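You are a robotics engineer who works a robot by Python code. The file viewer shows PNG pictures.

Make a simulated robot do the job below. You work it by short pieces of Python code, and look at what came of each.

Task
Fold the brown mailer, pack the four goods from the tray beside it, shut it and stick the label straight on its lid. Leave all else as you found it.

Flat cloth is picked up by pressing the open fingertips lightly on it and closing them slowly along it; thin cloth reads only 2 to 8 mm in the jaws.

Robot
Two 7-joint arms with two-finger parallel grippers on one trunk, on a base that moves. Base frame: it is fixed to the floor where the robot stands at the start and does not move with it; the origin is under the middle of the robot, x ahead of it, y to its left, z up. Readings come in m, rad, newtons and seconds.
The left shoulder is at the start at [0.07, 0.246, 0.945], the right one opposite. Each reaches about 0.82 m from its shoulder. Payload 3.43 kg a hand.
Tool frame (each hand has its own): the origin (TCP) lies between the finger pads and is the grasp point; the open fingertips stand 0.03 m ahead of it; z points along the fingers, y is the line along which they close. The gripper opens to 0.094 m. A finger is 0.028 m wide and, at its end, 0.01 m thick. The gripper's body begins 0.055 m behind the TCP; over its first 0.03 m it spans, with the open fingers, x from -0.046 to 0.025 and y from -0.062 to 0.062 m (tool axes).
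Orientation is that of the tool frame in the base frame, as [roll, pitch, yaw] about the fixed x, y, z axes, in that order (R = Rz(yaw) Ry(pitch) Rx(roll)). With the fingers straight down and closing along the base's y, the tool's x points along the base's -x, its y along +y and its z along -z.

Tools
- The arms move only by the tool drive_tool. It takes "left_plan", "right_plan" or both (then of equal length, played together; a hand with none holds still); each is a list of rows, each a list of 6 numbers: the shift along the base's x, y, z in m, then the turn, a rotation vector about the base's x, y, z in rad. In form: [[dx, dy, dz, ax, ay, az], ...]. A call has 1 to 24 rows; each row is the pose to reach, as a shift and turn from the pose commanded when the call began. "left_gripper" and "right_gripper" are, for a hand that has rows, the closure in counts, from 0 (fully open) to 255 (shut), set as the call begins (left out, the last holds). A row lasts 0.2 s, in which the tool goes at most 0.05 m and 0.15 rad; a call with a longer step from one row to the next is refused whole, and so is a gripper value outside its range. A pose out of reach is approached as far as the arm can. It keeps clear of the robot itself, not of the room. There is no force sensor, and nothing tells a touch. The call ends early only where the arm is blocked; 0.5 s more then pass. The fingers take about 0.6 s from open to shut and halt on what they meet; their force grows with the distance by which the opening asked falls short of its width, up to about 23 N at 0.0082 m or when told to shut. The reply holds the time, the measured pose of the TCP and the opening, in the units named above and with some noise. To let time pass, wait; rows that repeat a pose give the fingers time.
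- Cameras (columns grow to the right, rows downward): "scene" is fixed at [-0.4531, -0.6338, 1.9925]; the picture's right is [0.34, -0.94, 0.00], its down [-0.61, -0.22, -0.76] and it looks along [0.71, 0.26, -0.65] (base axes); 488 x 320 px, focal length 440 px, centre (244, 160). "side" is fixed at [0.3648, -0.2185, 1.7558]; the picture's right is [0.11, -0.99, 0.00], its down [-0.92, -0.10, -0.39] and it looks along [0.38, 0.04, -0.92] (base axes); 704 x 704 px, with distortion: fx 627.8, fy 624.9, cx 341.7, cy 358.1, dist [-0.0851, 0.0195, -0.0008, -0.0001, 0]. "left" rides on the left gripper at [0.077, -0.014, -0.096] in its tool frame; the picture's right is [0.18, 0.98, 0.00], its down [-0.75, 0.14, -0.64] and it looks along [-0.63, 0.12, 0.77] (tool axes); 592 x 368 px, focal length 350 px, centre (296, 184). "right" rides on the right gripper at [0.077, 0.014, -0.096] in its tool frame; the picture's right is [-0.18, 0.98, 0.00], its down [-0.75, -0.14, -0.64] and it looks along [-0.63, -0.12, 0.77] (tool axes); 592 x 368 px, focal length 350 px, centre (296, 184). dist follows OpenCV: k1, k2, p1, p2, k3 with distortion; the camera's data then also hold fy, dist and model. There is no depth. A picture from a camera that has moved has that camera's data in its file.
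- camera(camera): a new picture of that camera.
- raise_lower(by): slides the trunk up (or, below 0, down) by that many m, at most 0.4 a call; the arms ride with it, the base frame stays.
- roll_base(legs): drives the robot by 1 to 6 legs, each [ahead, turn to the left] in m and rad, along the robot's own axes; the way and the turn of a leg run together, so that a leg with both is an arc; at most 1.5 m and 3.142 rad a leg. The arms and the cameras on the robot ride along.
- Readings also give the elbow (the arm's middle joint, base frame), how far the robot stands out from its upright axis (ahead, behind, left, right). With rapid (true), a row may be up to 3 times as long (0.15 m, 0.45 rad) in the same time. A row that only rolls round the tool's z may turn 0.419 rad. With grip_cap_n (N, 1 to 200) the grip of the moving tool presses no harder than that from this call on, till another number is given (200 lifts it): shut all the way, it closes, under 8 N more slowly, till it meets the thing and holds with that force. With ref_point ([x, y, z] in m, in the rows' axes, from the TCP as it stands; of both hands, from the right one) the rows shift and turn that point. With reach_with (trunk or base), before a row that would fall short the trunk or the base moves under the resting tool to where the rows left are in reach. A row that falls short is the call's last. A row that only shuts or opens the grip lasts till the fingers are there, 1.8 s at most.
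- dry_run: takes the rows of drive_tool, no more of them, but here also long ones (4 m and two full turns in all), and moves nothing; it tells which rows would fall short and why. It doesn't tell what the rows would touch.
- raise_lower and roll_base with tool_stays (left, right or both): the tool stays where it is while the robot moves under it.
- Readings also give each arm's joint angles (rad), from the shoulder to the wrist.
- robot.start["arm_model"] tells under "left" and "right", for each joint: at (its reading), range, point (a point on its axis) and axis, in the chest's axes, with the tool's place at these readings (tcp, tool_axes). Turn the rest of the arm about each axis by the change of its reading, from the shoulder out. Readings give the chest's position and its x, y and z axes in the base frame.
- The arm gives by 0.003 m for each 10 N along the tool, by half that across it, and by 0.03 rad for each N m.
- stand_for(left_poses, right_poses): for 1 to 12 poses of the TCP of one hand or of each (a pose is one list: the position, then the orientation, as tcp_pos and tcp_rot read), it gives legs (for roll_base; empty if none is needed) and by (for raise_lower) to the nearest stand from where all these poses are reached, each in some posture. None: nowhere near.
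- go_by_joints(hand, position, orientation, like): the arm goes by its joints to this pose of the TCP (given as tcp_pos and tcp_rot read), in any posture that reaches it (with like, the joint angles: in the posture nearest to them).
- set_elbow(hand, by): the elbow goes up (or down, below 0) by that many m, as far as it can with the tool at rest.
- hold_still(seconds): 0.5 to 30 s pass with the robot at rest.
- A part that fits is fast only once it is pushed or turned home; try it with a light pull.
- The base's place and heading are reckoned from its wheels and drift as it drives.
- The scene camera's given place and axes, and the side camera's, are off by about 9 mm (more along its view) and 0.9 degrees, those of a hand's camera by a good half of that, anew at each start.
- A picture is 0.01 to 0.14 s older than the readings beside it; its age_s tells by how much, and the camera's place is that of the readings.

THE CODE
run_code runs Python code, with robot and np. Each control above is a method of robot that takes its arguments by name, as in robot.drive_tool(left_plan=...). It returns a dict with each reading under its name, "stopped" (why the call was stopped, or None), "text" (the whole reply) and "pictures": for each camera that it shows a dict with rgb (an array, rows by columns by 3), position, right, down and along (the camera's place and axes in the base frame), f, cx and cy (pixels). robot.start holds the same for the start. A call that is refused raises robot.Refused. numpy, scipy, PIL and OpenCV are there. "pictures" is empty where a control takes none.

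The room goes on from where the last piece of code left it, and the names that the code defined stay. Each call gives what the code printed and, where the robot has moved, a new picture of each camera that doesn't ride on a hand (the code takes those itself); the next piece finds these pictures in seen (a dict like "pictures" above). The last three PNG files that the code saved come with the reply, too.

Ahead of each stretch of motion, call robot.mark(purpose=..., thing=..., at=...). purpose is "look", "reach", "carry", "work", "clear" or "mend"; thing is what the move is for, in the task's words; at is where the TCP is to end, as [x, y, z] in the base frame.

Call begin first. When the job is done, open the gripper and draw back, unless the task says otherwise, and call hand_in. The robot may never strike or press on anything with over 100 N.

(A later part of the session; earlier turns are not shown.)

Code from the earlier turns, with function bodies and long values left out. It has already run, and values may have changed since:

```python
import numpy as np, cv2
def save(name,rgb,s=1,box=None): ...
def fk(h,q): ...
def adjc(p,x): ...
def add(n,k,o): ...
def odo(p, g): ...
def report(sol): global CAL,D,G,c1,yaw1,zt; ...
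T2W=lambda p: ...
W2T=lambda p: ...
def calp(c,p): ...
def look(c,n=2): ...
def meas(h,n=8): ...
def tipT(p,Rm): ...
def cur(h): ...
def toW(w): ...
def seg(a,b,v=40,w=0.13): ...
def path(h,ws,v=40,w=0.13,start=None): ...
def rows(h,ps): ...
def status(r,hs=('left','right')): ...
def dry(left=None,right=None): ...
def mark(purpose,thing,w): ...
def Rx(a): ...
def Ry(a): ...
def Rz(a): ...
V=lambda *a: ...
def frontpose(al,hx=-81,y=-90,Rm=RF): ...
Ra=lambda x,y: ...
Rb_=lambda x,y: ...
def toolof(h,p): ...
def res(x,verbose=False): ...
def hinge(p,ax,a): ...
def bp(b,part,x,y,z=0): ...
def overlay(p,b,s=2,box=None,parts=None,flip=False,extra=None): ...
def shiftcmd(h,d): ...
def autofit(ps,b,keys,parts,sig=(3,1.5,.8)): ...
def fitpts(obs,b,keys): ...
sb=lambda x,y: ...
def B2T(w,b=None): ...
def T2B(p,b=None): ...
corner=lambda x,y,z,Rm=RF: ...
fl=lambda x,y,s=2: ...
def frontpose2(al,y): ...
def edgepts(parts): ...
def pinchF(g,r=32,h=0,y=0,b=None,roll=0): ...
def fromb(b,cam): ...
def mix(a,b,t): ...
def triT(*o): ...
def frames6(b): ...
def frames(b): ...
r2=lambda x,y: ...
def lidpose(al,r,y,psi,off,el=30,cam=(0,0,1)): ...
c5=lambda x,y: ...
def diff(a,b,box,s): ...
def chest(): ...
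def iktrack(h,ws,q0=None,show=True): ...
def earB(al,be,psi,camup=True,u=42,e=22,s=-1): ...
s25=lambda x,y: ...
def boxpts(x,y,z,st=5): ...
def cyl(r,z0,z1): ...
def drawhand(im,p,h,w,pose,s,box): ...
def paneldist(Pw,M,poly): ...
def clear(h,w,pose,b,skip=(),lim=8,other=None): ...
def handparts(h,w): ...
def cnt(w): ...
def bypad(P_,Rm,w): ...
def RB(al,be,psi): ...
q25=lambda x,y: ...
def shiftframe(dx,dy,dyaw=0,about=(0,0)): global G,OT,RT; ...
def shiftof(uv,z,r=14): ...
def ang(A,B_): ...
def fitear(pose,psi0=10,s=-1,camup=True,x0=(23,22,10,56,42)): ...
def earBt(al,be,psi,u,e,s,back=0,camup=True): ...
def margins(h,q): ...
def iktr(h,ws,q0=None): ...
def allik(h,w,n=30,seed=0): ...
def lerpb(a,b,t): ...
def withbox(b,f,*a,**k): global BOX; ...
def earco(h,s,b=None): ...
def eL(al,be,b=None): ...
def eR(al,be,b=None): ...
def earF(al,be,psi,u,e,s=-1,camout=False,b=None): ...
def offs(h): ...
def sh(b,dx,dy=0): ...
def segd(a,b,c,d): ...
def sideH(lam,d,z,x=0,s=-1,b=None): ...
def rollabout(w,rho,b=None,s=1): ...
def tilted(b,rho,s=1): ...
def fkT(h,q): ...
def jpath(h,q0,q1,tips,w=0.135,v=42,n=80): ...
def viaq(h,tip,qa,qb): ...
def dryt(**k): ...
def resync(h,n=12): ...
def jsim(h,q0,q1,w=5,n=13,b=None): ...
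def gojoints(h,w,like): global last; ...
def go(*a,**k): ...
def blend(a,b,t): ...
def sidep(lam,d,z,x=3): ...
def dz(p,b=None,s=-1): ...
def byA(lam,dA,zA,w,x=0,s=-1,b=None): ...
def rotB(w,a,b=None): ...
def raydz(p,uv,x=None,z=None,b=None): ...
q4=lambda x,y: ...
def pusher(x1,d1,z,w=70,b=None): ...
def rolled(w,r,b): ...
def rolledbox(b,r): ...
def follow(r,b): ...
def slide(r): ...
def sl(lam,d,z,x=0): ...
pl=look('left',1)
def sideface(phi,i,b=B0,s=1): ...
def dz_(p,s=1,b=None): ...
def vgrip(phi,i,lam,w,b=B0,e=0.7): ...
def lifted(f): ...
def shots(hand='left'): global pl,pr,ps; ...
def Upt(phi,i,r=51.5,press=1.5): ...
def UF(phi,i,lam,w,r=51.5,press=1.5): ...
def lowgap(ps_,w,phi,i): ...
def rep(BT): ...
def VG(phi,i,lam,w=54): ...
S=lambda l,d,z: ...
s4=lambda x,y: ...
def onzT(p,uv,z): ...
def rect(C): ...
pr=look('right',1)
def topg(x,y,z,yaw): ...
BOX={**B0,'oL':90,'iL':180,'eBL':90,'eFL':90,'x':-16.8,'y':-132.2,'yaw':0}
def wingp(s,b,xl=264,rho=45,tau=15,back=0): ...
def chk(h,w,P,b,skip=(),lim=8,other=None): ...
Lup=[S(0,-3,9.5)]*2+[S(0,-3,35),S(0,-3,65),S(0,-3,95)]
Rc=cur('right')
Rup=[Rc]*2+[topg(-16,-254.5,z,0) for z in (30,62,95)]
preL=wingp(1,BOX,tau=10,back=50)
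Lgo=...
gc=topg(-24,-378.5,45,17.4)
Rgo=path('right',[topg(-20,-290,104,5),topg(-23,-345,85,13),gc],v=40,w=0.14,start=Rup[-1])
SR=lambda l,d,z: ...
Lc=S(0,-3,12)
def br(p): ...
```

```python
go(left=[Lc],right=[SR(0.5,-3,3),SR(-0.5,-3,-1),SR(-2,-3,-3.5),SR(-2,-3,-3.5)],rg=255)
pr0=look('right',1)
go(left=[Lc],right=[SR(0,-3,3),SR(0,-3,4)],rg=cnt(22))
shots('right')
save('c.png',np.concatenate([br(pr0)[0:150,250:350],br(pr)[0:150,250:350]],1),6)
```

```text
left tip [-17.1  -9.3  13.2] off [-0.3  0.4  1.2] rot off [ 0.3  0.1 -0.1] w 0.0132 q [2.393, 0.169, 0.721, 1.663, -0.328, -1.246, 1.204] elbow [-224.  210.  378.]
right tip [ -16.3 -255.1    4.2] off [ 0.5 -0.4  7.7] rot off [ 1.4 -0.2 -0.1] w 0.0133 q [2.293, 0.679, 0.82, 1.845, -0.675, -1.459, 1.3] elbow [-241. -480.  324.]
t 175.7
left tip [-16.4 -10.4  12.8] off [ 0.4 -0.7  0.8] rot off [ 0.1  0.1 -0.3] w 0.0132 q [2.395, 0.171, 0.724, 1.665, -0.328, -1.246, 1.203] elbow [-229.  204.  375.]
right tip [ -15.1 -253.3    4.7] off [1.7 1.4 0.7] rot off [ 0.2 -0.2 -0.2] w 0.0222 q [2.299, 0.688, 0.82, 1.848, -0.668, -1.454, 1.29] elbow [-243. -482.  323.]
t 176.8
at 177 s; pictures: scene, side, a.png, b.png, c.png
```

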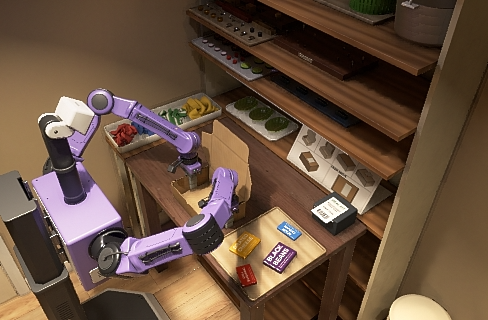

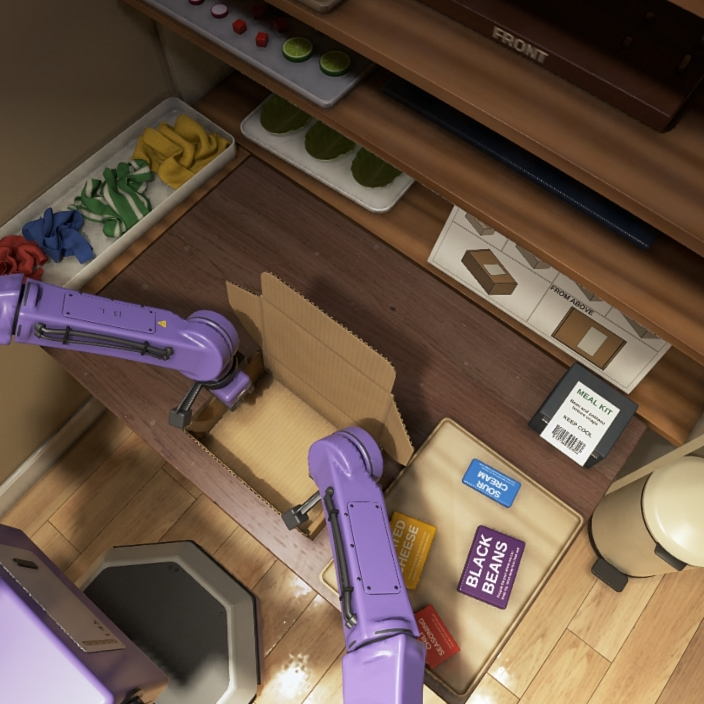

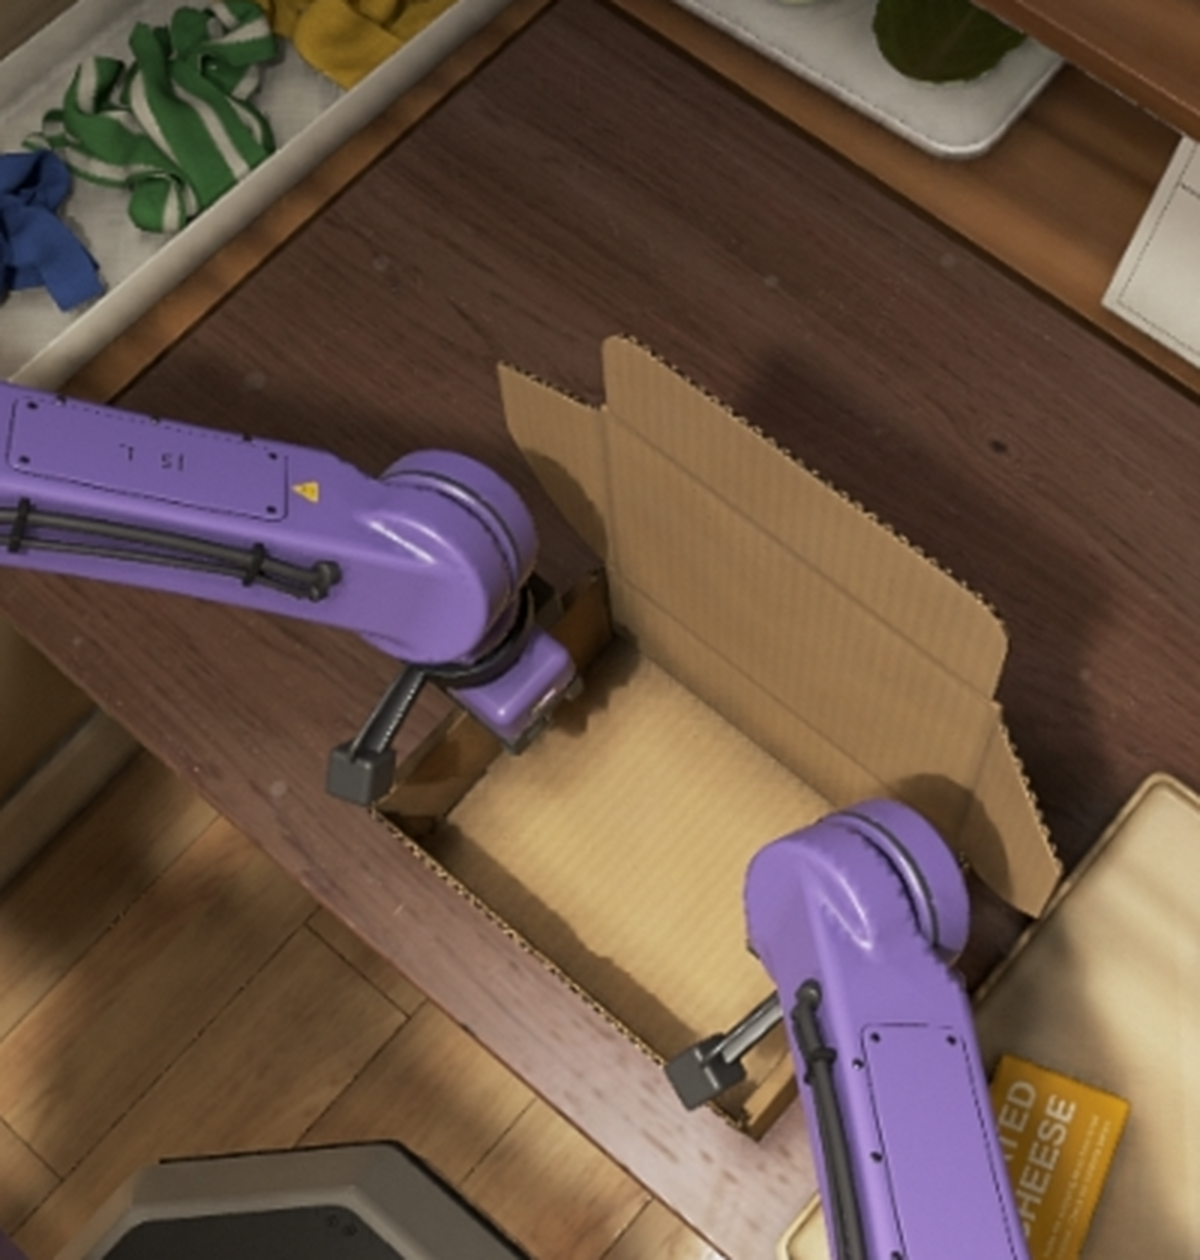

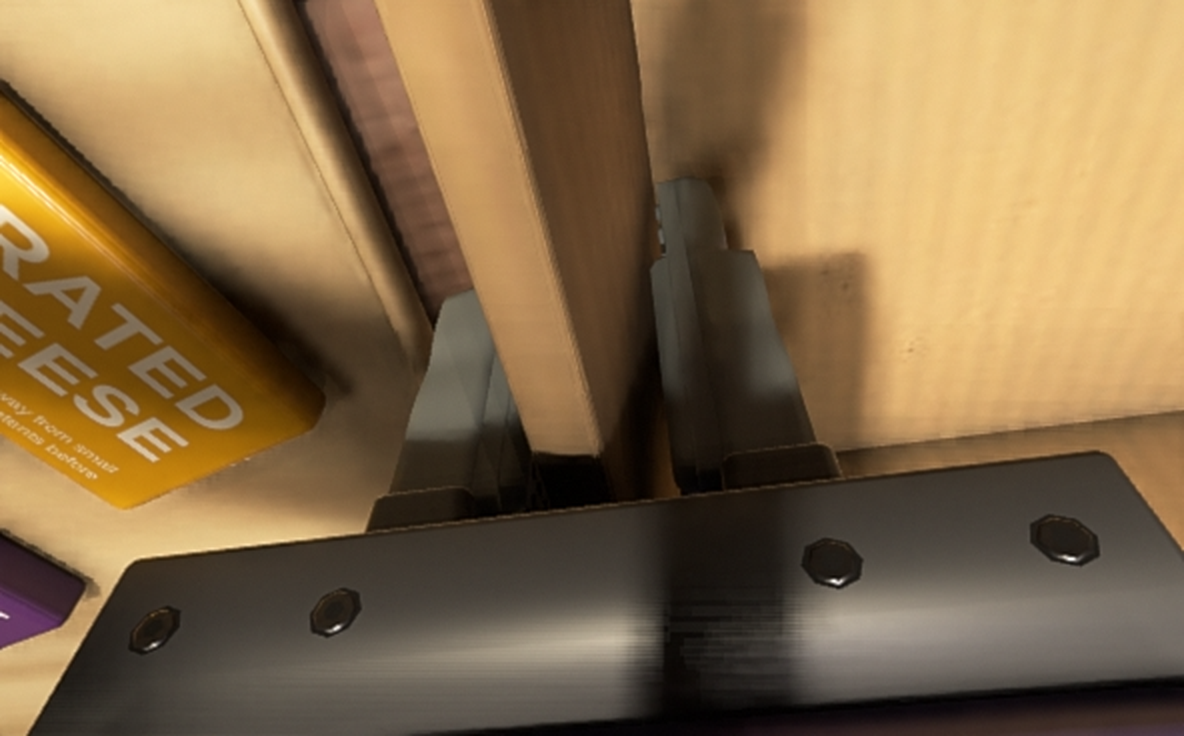

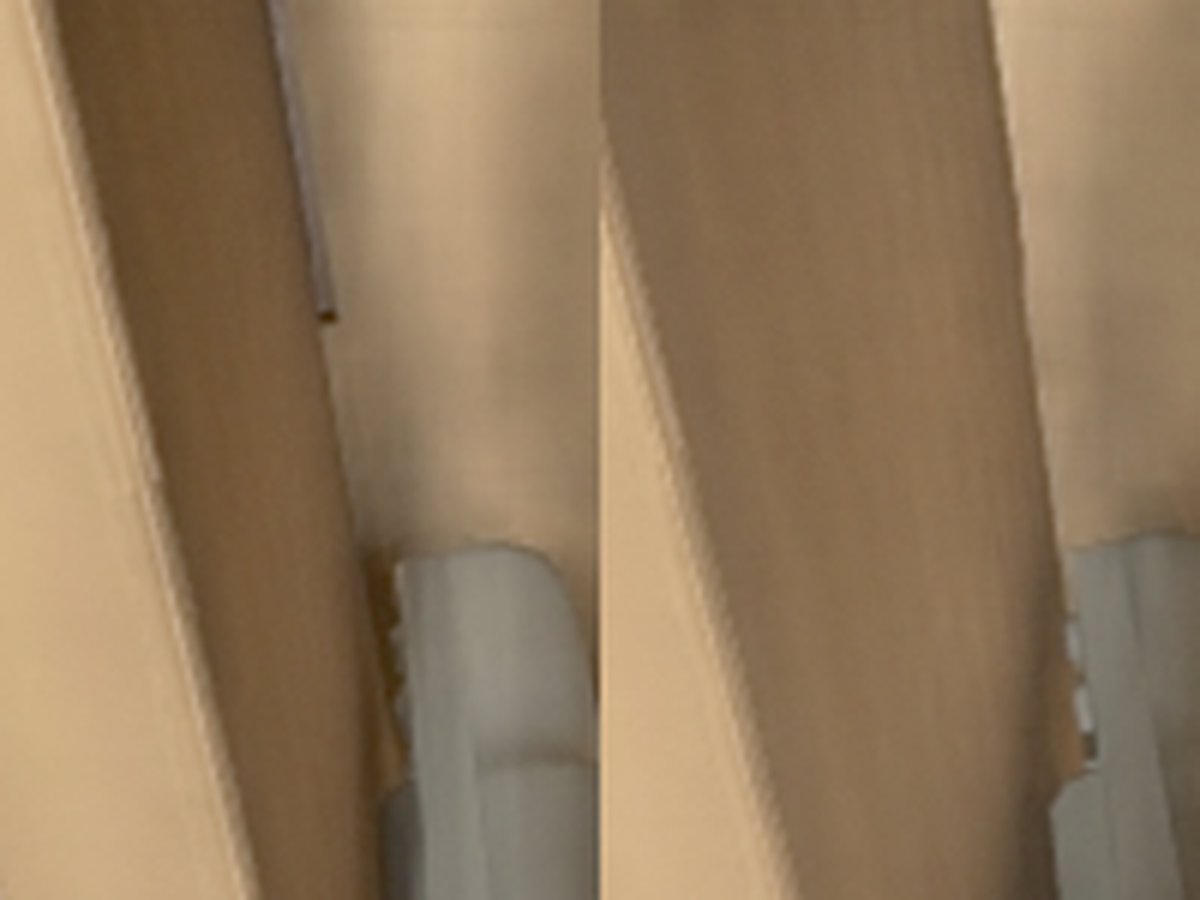

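```python
go(left=[Lc],right=[SR(-2,-3,9),SR(-4,-2.7,13)],rg=cnt(22),quiet=True)
go(left=[Lc],right=[SR(-5,-2.5,14),SR(-5,-2.5,14),SR(-3,-2.5,14),SR(-1,-3,14),SR(0.5,-3,14)],rg=255)
pr1=look('right',1)
save('c.png',np.concatenate([br(pr0)[0:260,200:350],br(pr1)[0:260,200:350]],1),4)
```

```text
left tip [-16.  -11.3  14.2] off [ 0.8 -1.6  2.2] rot off [-0.3  0.3 -0.2] w 0.0132 q [2.393, 0.178, 0.726, 1.667, -0.328, -1.241, 1.197] elbow [-225.  209.  378.]
right tip [ -17.6 -256.1   12.3] off [-0.8 -1.4 -1.7] rot off [-1.   0.  -0.2] w 0.0132 q [2.306, 0.686, 0.829, 1.843, -0.651, -1.489, 1.307] elbow [-242. -482.  324.]
t 179.2
at 179 s; pictures: scene, side, c.png
```

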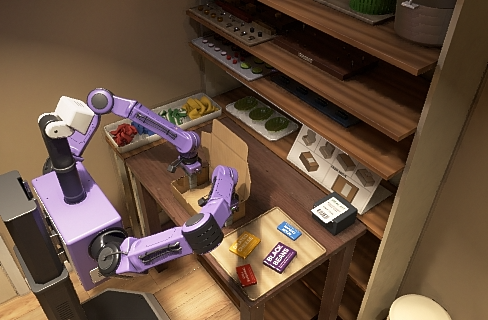

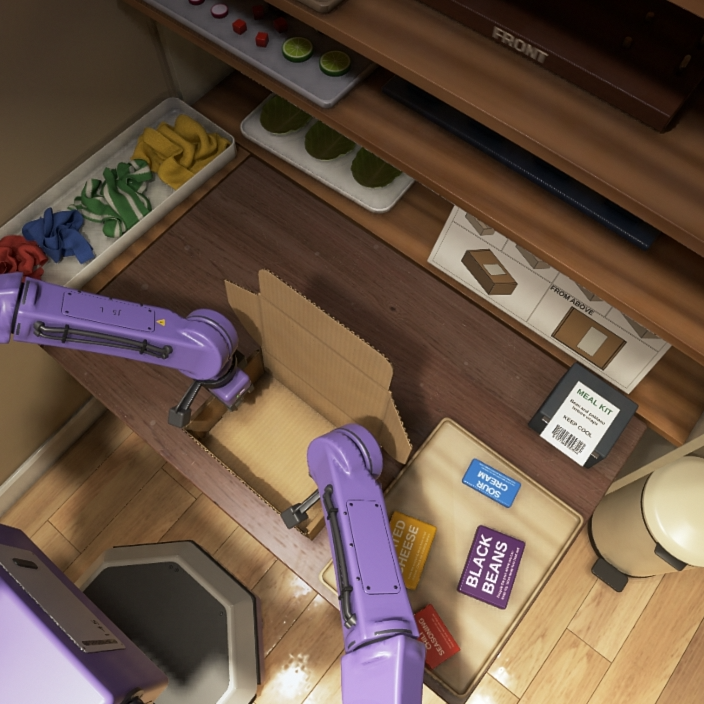

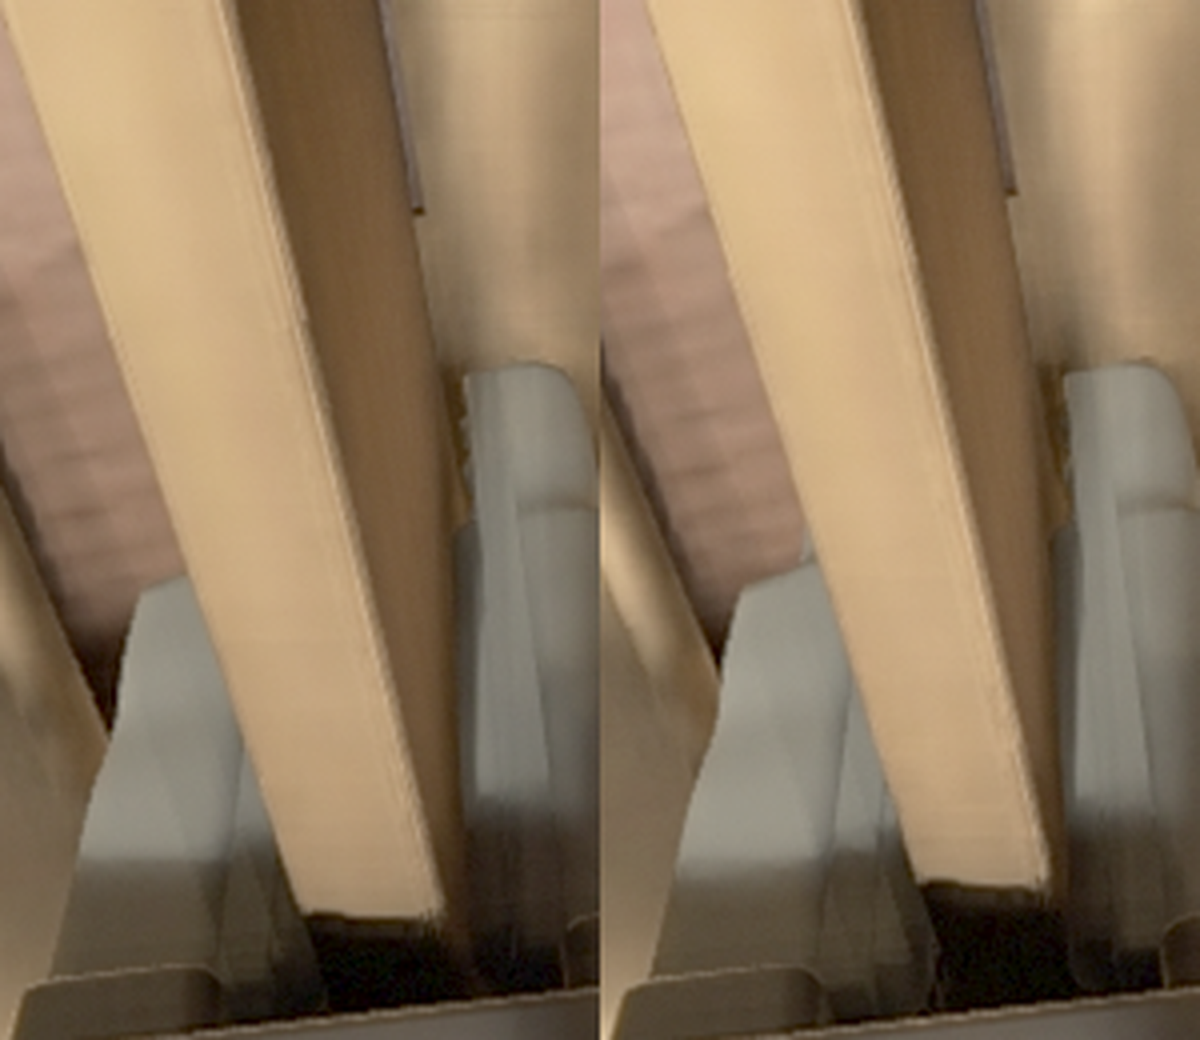

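```python
go(left=[Lc],right=[SR(0,-3,8),SR(-0.5,-3,2),SR(-1,-3,-3),SR(-1.5,-3,-6),SR(-1.5,-3,-6)],rg=255,grip_cap_n=18)
pr2=look('right',1);pl=look('left',1)
save('c.png',np.concatenate([br(pr1)[0:280,200:350],br(pr2)[0:280,200:350],br(pl)[0:280,::-1][:,200:350]],1),3.4)
```

```text
left tip [-17.9  -8.2  12.5] off [-1.1  1.4  0.5] rot off [ 0.3  0.2 -0.1] w 0.0132 q [2.389, 0.169, 0.719, 1.663, -0.332, -1.243, 1.204] elbow [-226.  207.  377.]
right tip [ -16.6 -254.5    7. ] off [ 0.2  0.2 13. ] rot off [ 1.  -0.2 -0.2] w 0.0132 q [2.293, 0.679, 0.822, 1.84, -0.67, -1.463, 1.297] elbow [-240. -480.  327.]
t 180.3
at 180 s; pictures: scene, side, c.png
```

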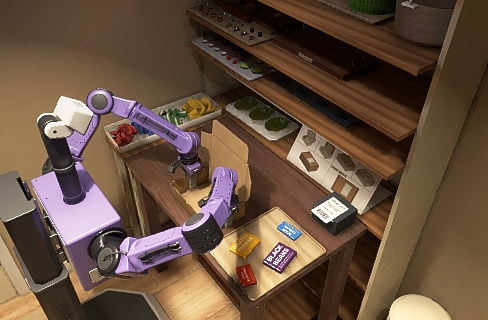

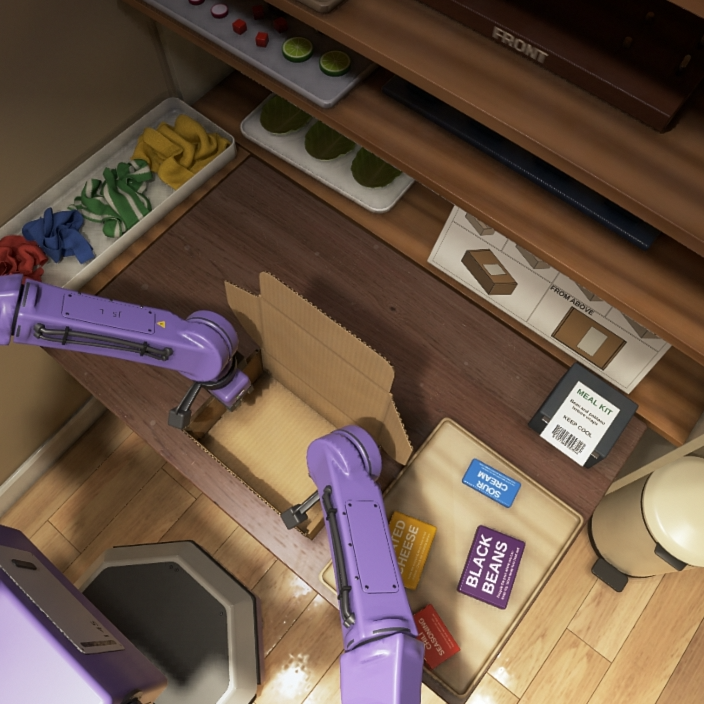

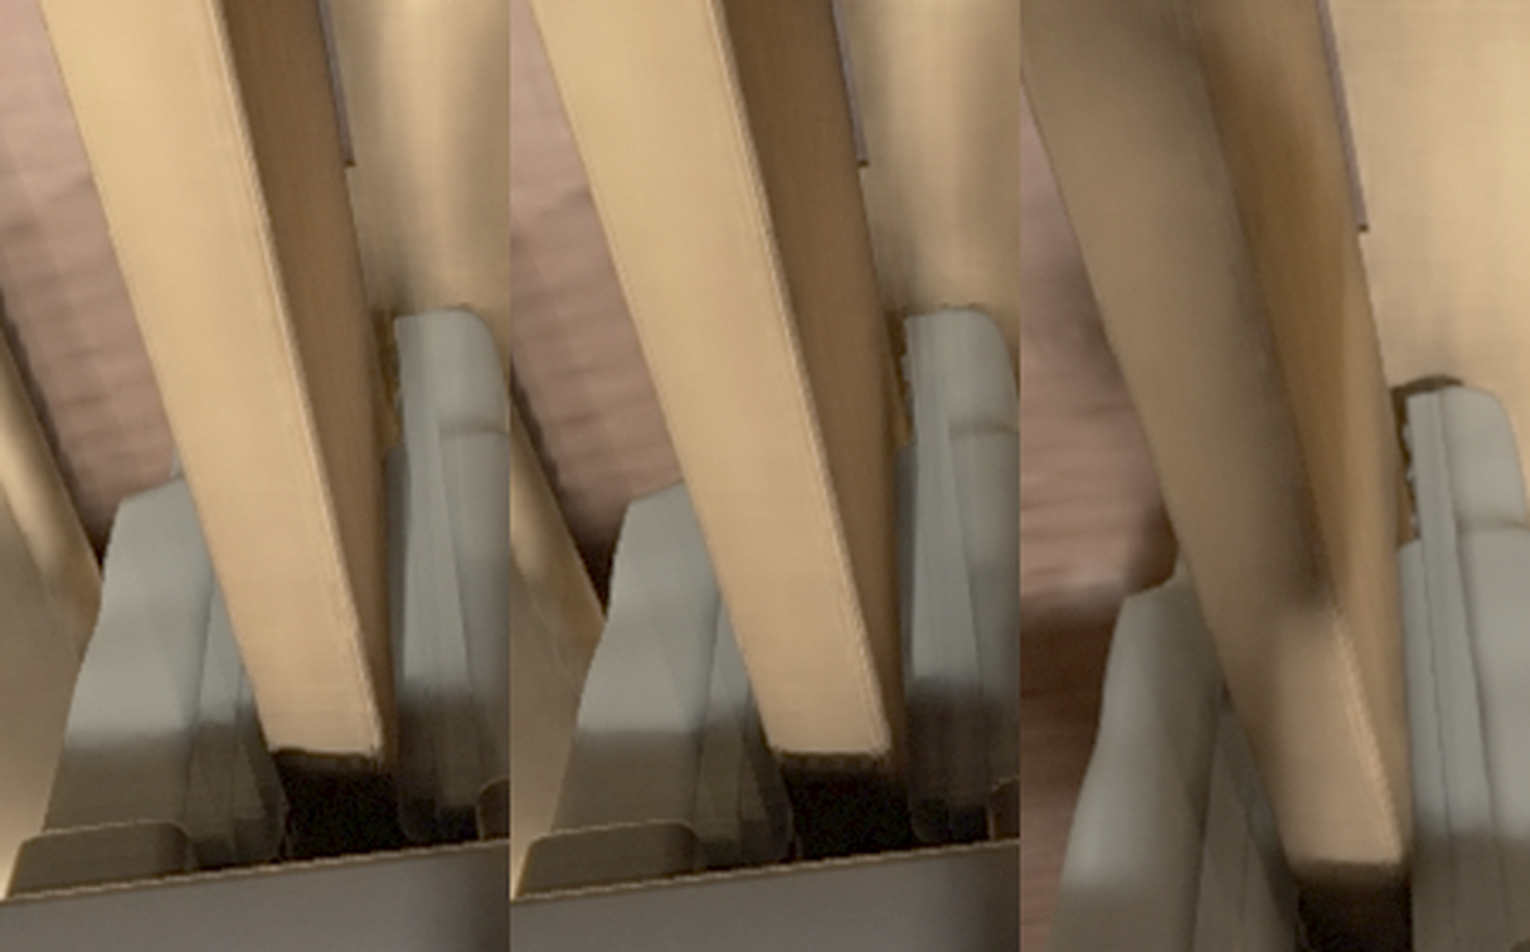

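```python
go(left=[Lc],right=[SR(-0.5,-3,0),SR(0,-3,2.5)],rg=255,quiet=True)
go(left=[Lc],right=[SR(0,-3,2.5),SR(0,-3,2.5)],rg=cnt(24))
shots('right')
```

```text
left tip [-15.7 -10.2  12.3] off [ 1.1 -0.5  0.3] rot off [ 0.1  0.3 -0.3] w 0.0132 q [2.393, 0.169, 0.723, 1.665, -0.33, -1.243, 1.203] elbow [-225.  208.  377.]
right tip [ -17.4 -253.9    3.7] off [-0.6  0.8  1.2] rot off [ 0.1 -0.1 -0.2] w 0.0243 q [2.293, 0.686, 0.817, 1.848, -0.67, -1.449, 1.292] elbow [-242. -481.  324.]
t 181.9
at 182 s; pictures: scene, side, a.png, b.png
```

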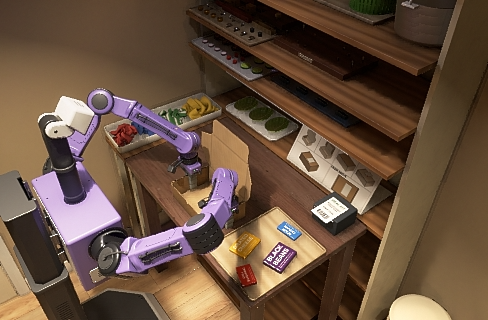

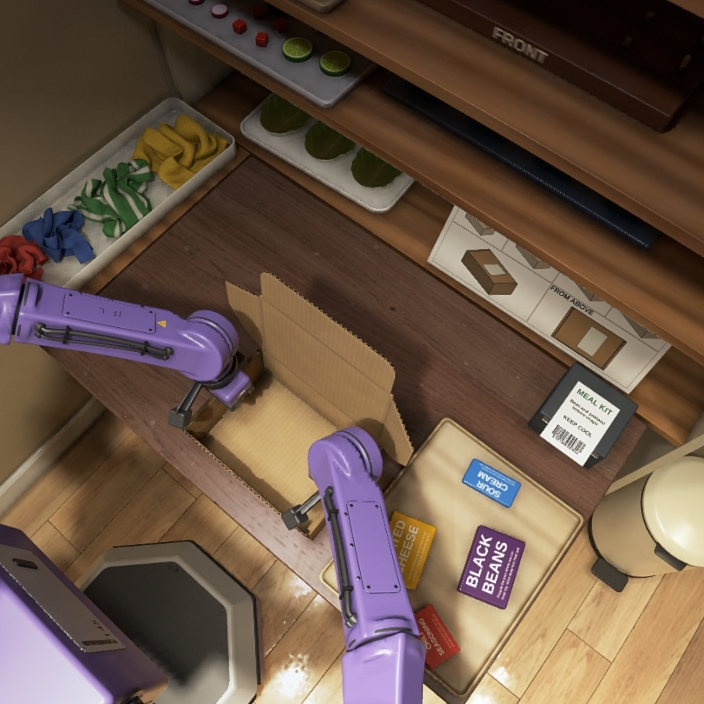

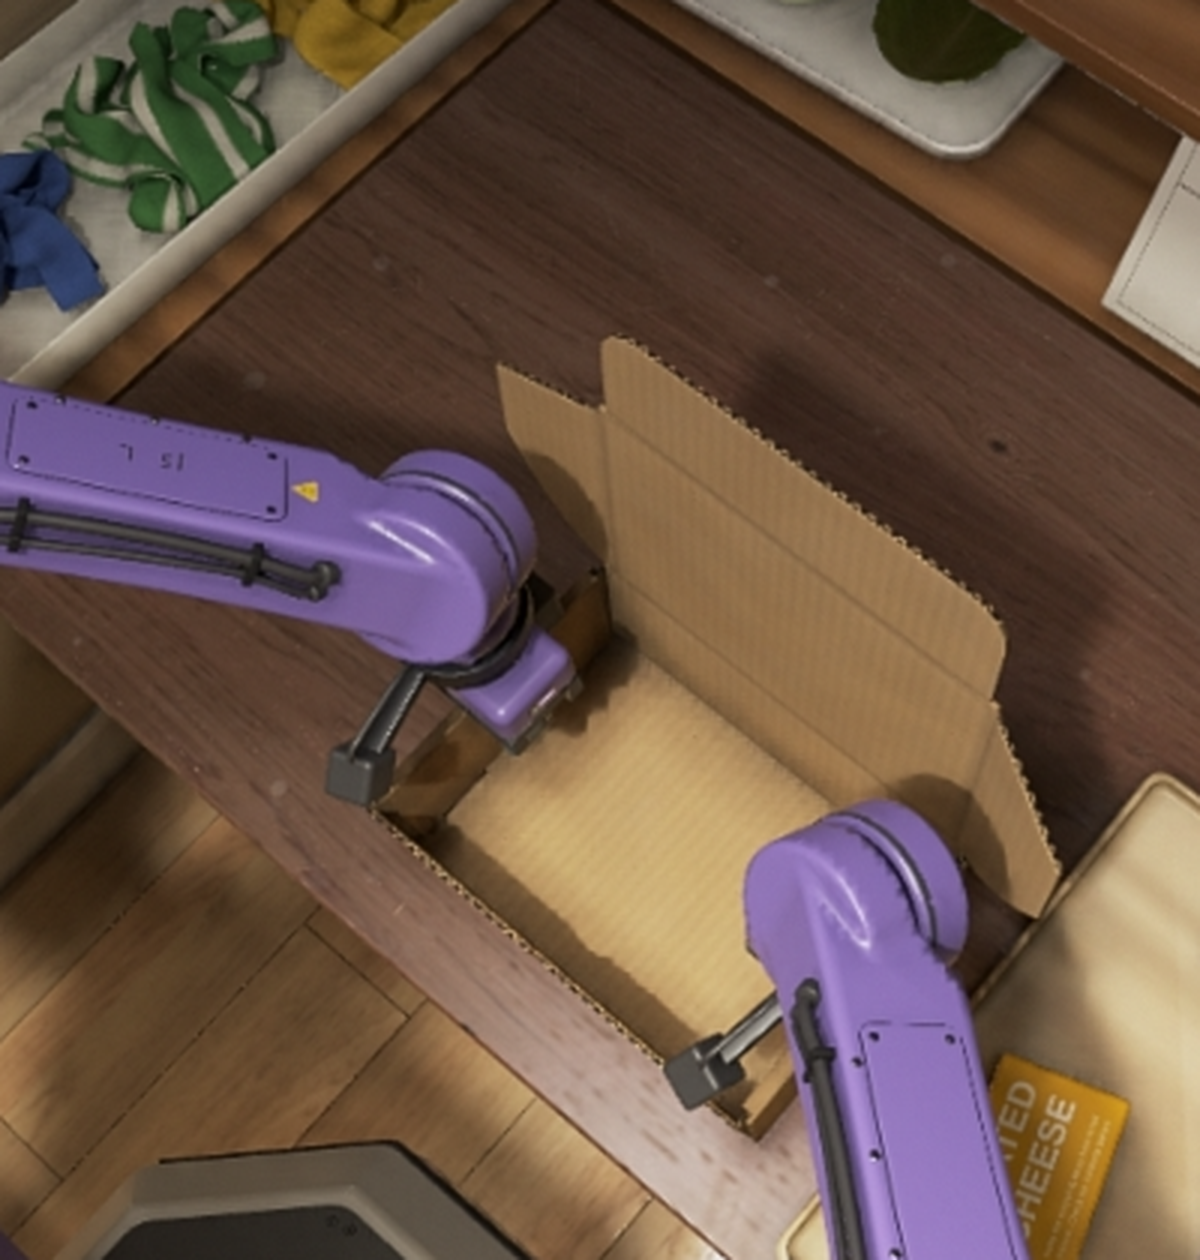

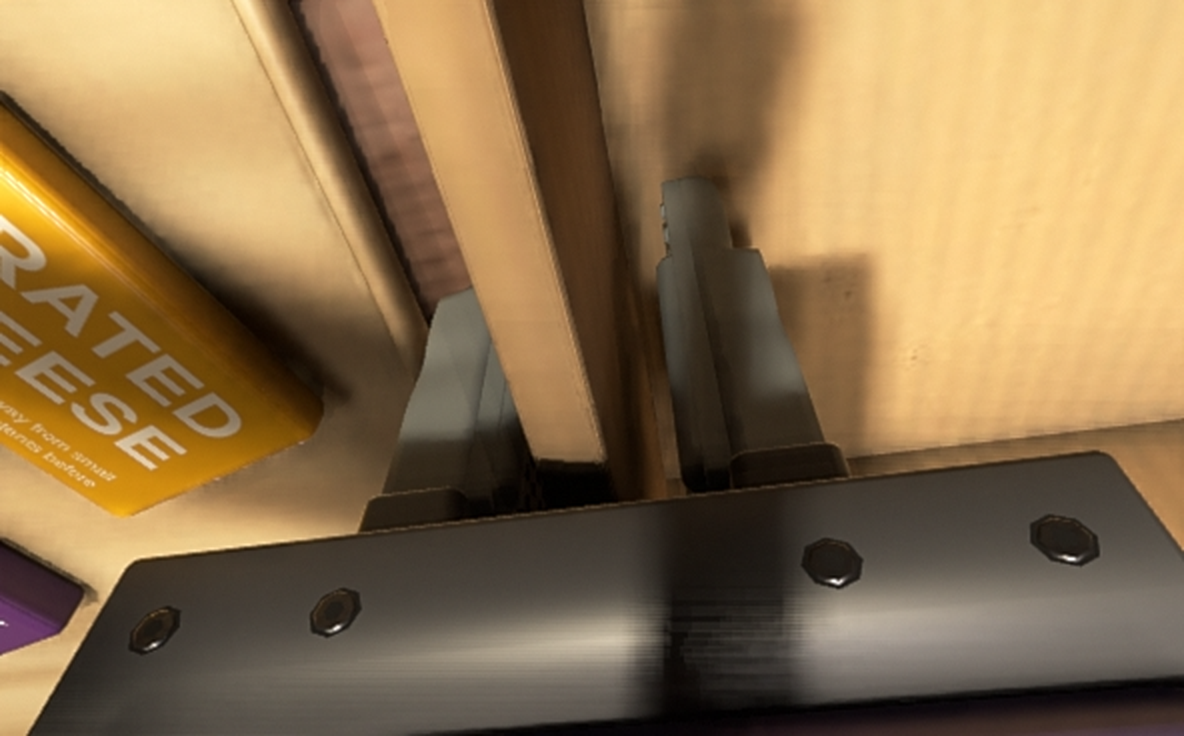

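```python
mark('work','left inner panel of the mailer: press tabs home',S(0,-3,9))
go(left=[S(0,-3,7),S(-0.5,-3,3),S(-1.5,-3,-1),S(-1.5,-3,-1)],right=[SR(0,-3,4)],lg=255,rg=cnt(36),grip_cap_n=18)
pl2=look('left',1)
go(left=[S(-0.5,-3,4),S(0,-3,7)],right=[SR(0,-3,4)],quiet=True)
go(left=[S(0,-3,7),S(0,-3,7)],right=[SR(0,-3,4)],lg=cnt(36))
shots('both')
```

```text
left tip [-15.4 -10.2  11.4] off [ 1.3 -0.5 12.4] rot off [-0.5 -0.1 -0.2] w 0.0135 q [2.377, 0.169, 0.733, 1.658, -0.354, -1.255, 1.225] elbow [-225.  208.  375.]
right tip [ -16.2 -255.     4.3] off [ 0.6 -0.3  0.3] rot off [ 0.1 -0.1 -0.2] w 0.036 q [2.292, 0.684, 0.817, 1.841, -0.67, -1.45, 1.286] elbow [-242. -481.  324.]
t 183.7
left tip [-16.5  -9.7   7.7] off [ 0.3 -0.1  0.7] rot off [ 0.4  0.2 -0.3] w 0.0361 q [2.375, 0.175, 0.731, 1.669, -0.356, -1.243, 1.218] elbow [-224.  209.  375.]
right tip [ -15.9 -253.1    4.1] off [0.9 1.6 0.1] rot off [ 0.1 -0.1 -0.2] w 0.036 q [2.295, 0.684, 0.817, 1.845, -0.668, -1.45, 1.29] elbow [-241. -480.  324.]
t 186.0
at 186 s; pictures: scene, side, a.png, b.png
```

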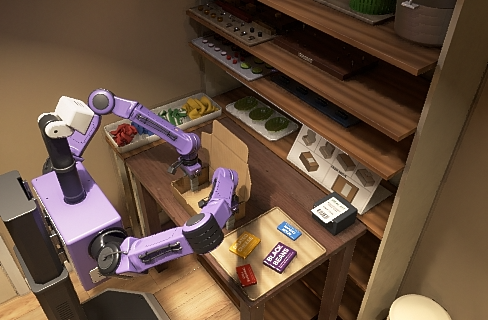

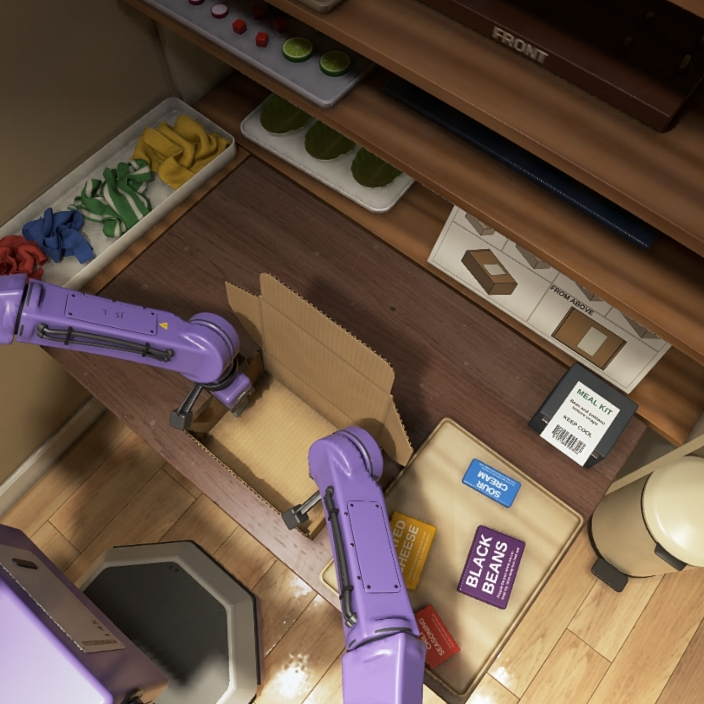

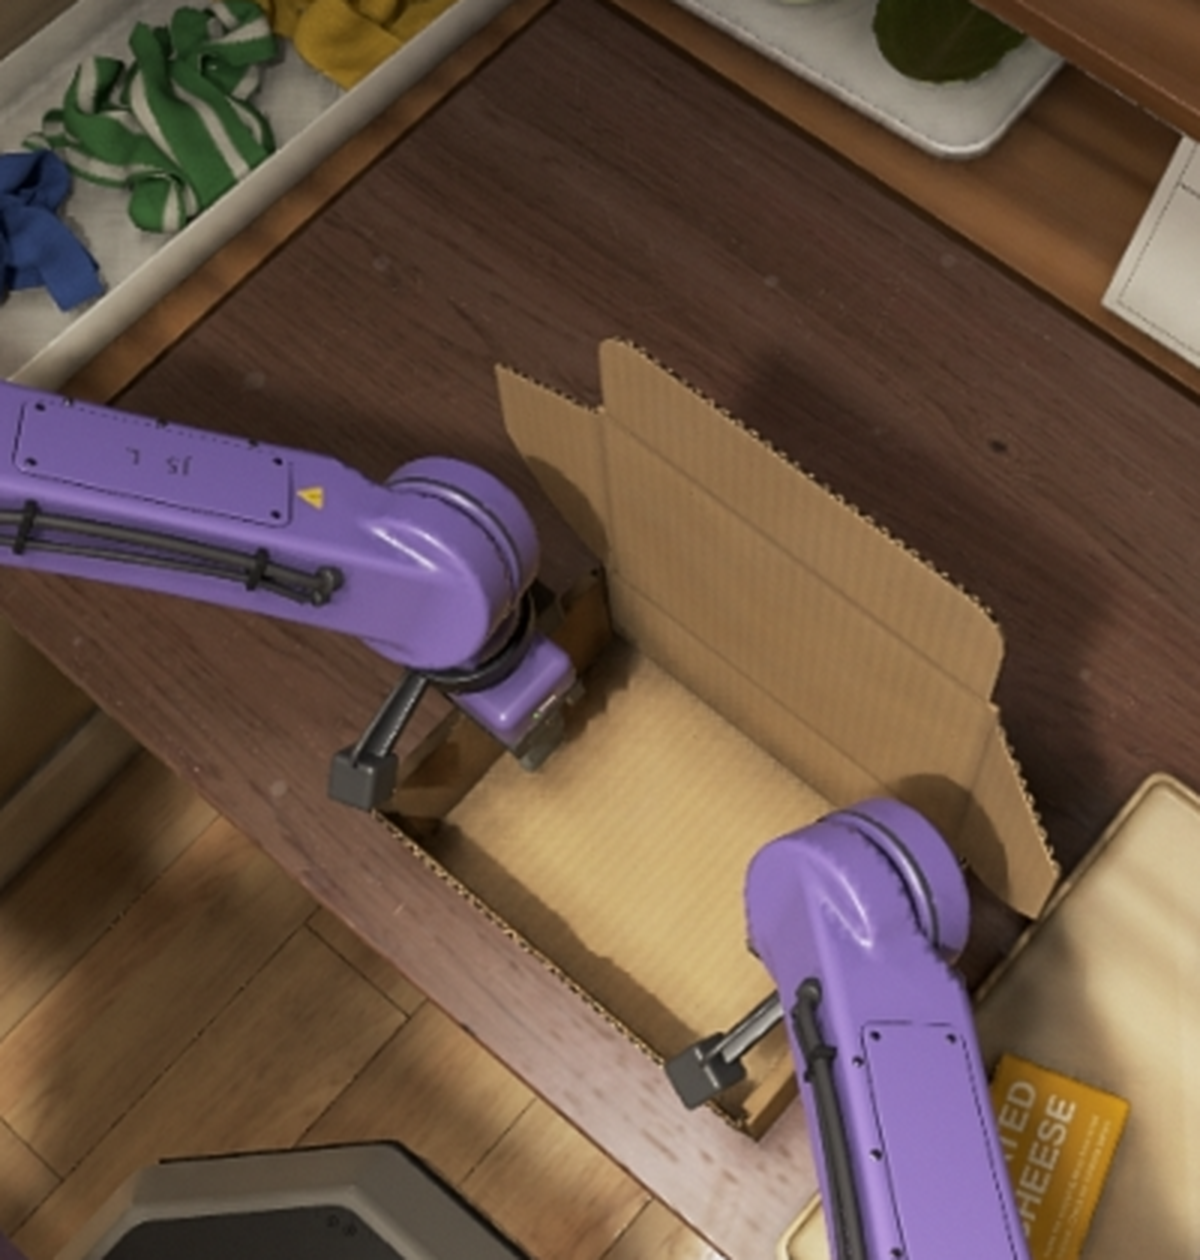

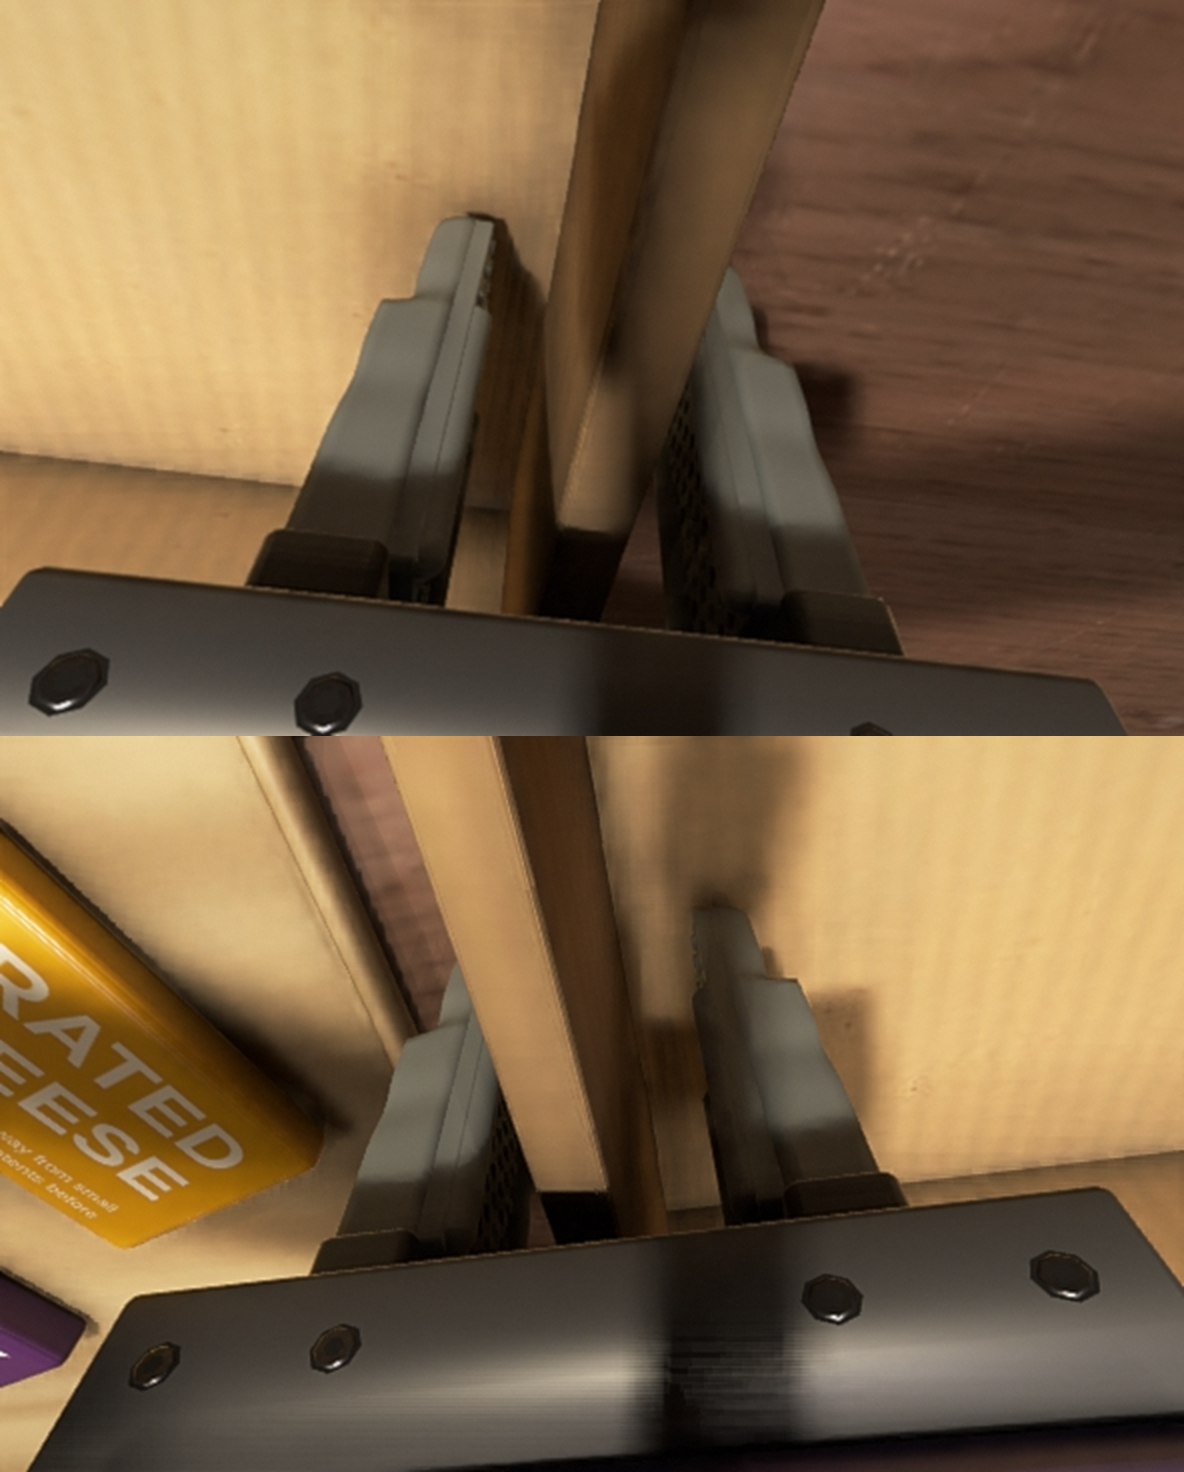

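```python
Lup=[S(0,-3,z) for z in (32,62,95)];Rup=[topg(-16.5,-254.5,z,0) for z in (30,62,95)]
mark('clear','side walls of the mailer',Rup[-1])
go(left=Lup+Lgo[:1],right=Rup+Rgo[:1],quiet=True)
mark('reach','grated cheese',topg(-24,-378.5,3.5,17.4))
go(left=Lgo[1:],right=Rgo[1:],rg=cnt(88),lg=cnt(30),grip_cap_n=12)
shots('both')
```

```text
left tip [ 91.   36.7 228.8] off [ 0.4 -0.2 -0.7] rot off [-0.  -0.3 -0.3] w 0.0303 q [2.114, 0.047, 1.138, 0.443, 0.232, -2.513, -0.11] elbow [-184.  164.  322.]
right tip [ -24.4 -379.2   45.9] off [-0.4 -0.7  0.9] rot off [-0.1  0.2  0.3] w 0.0882 q [2.398, 1.047, 0.822, 1.848, -0.651, -1.784, 0.888] elbow [-309. -556.  286.]
t 191.1
at 191 s; pictures: scene, side, a.png, b.png
```

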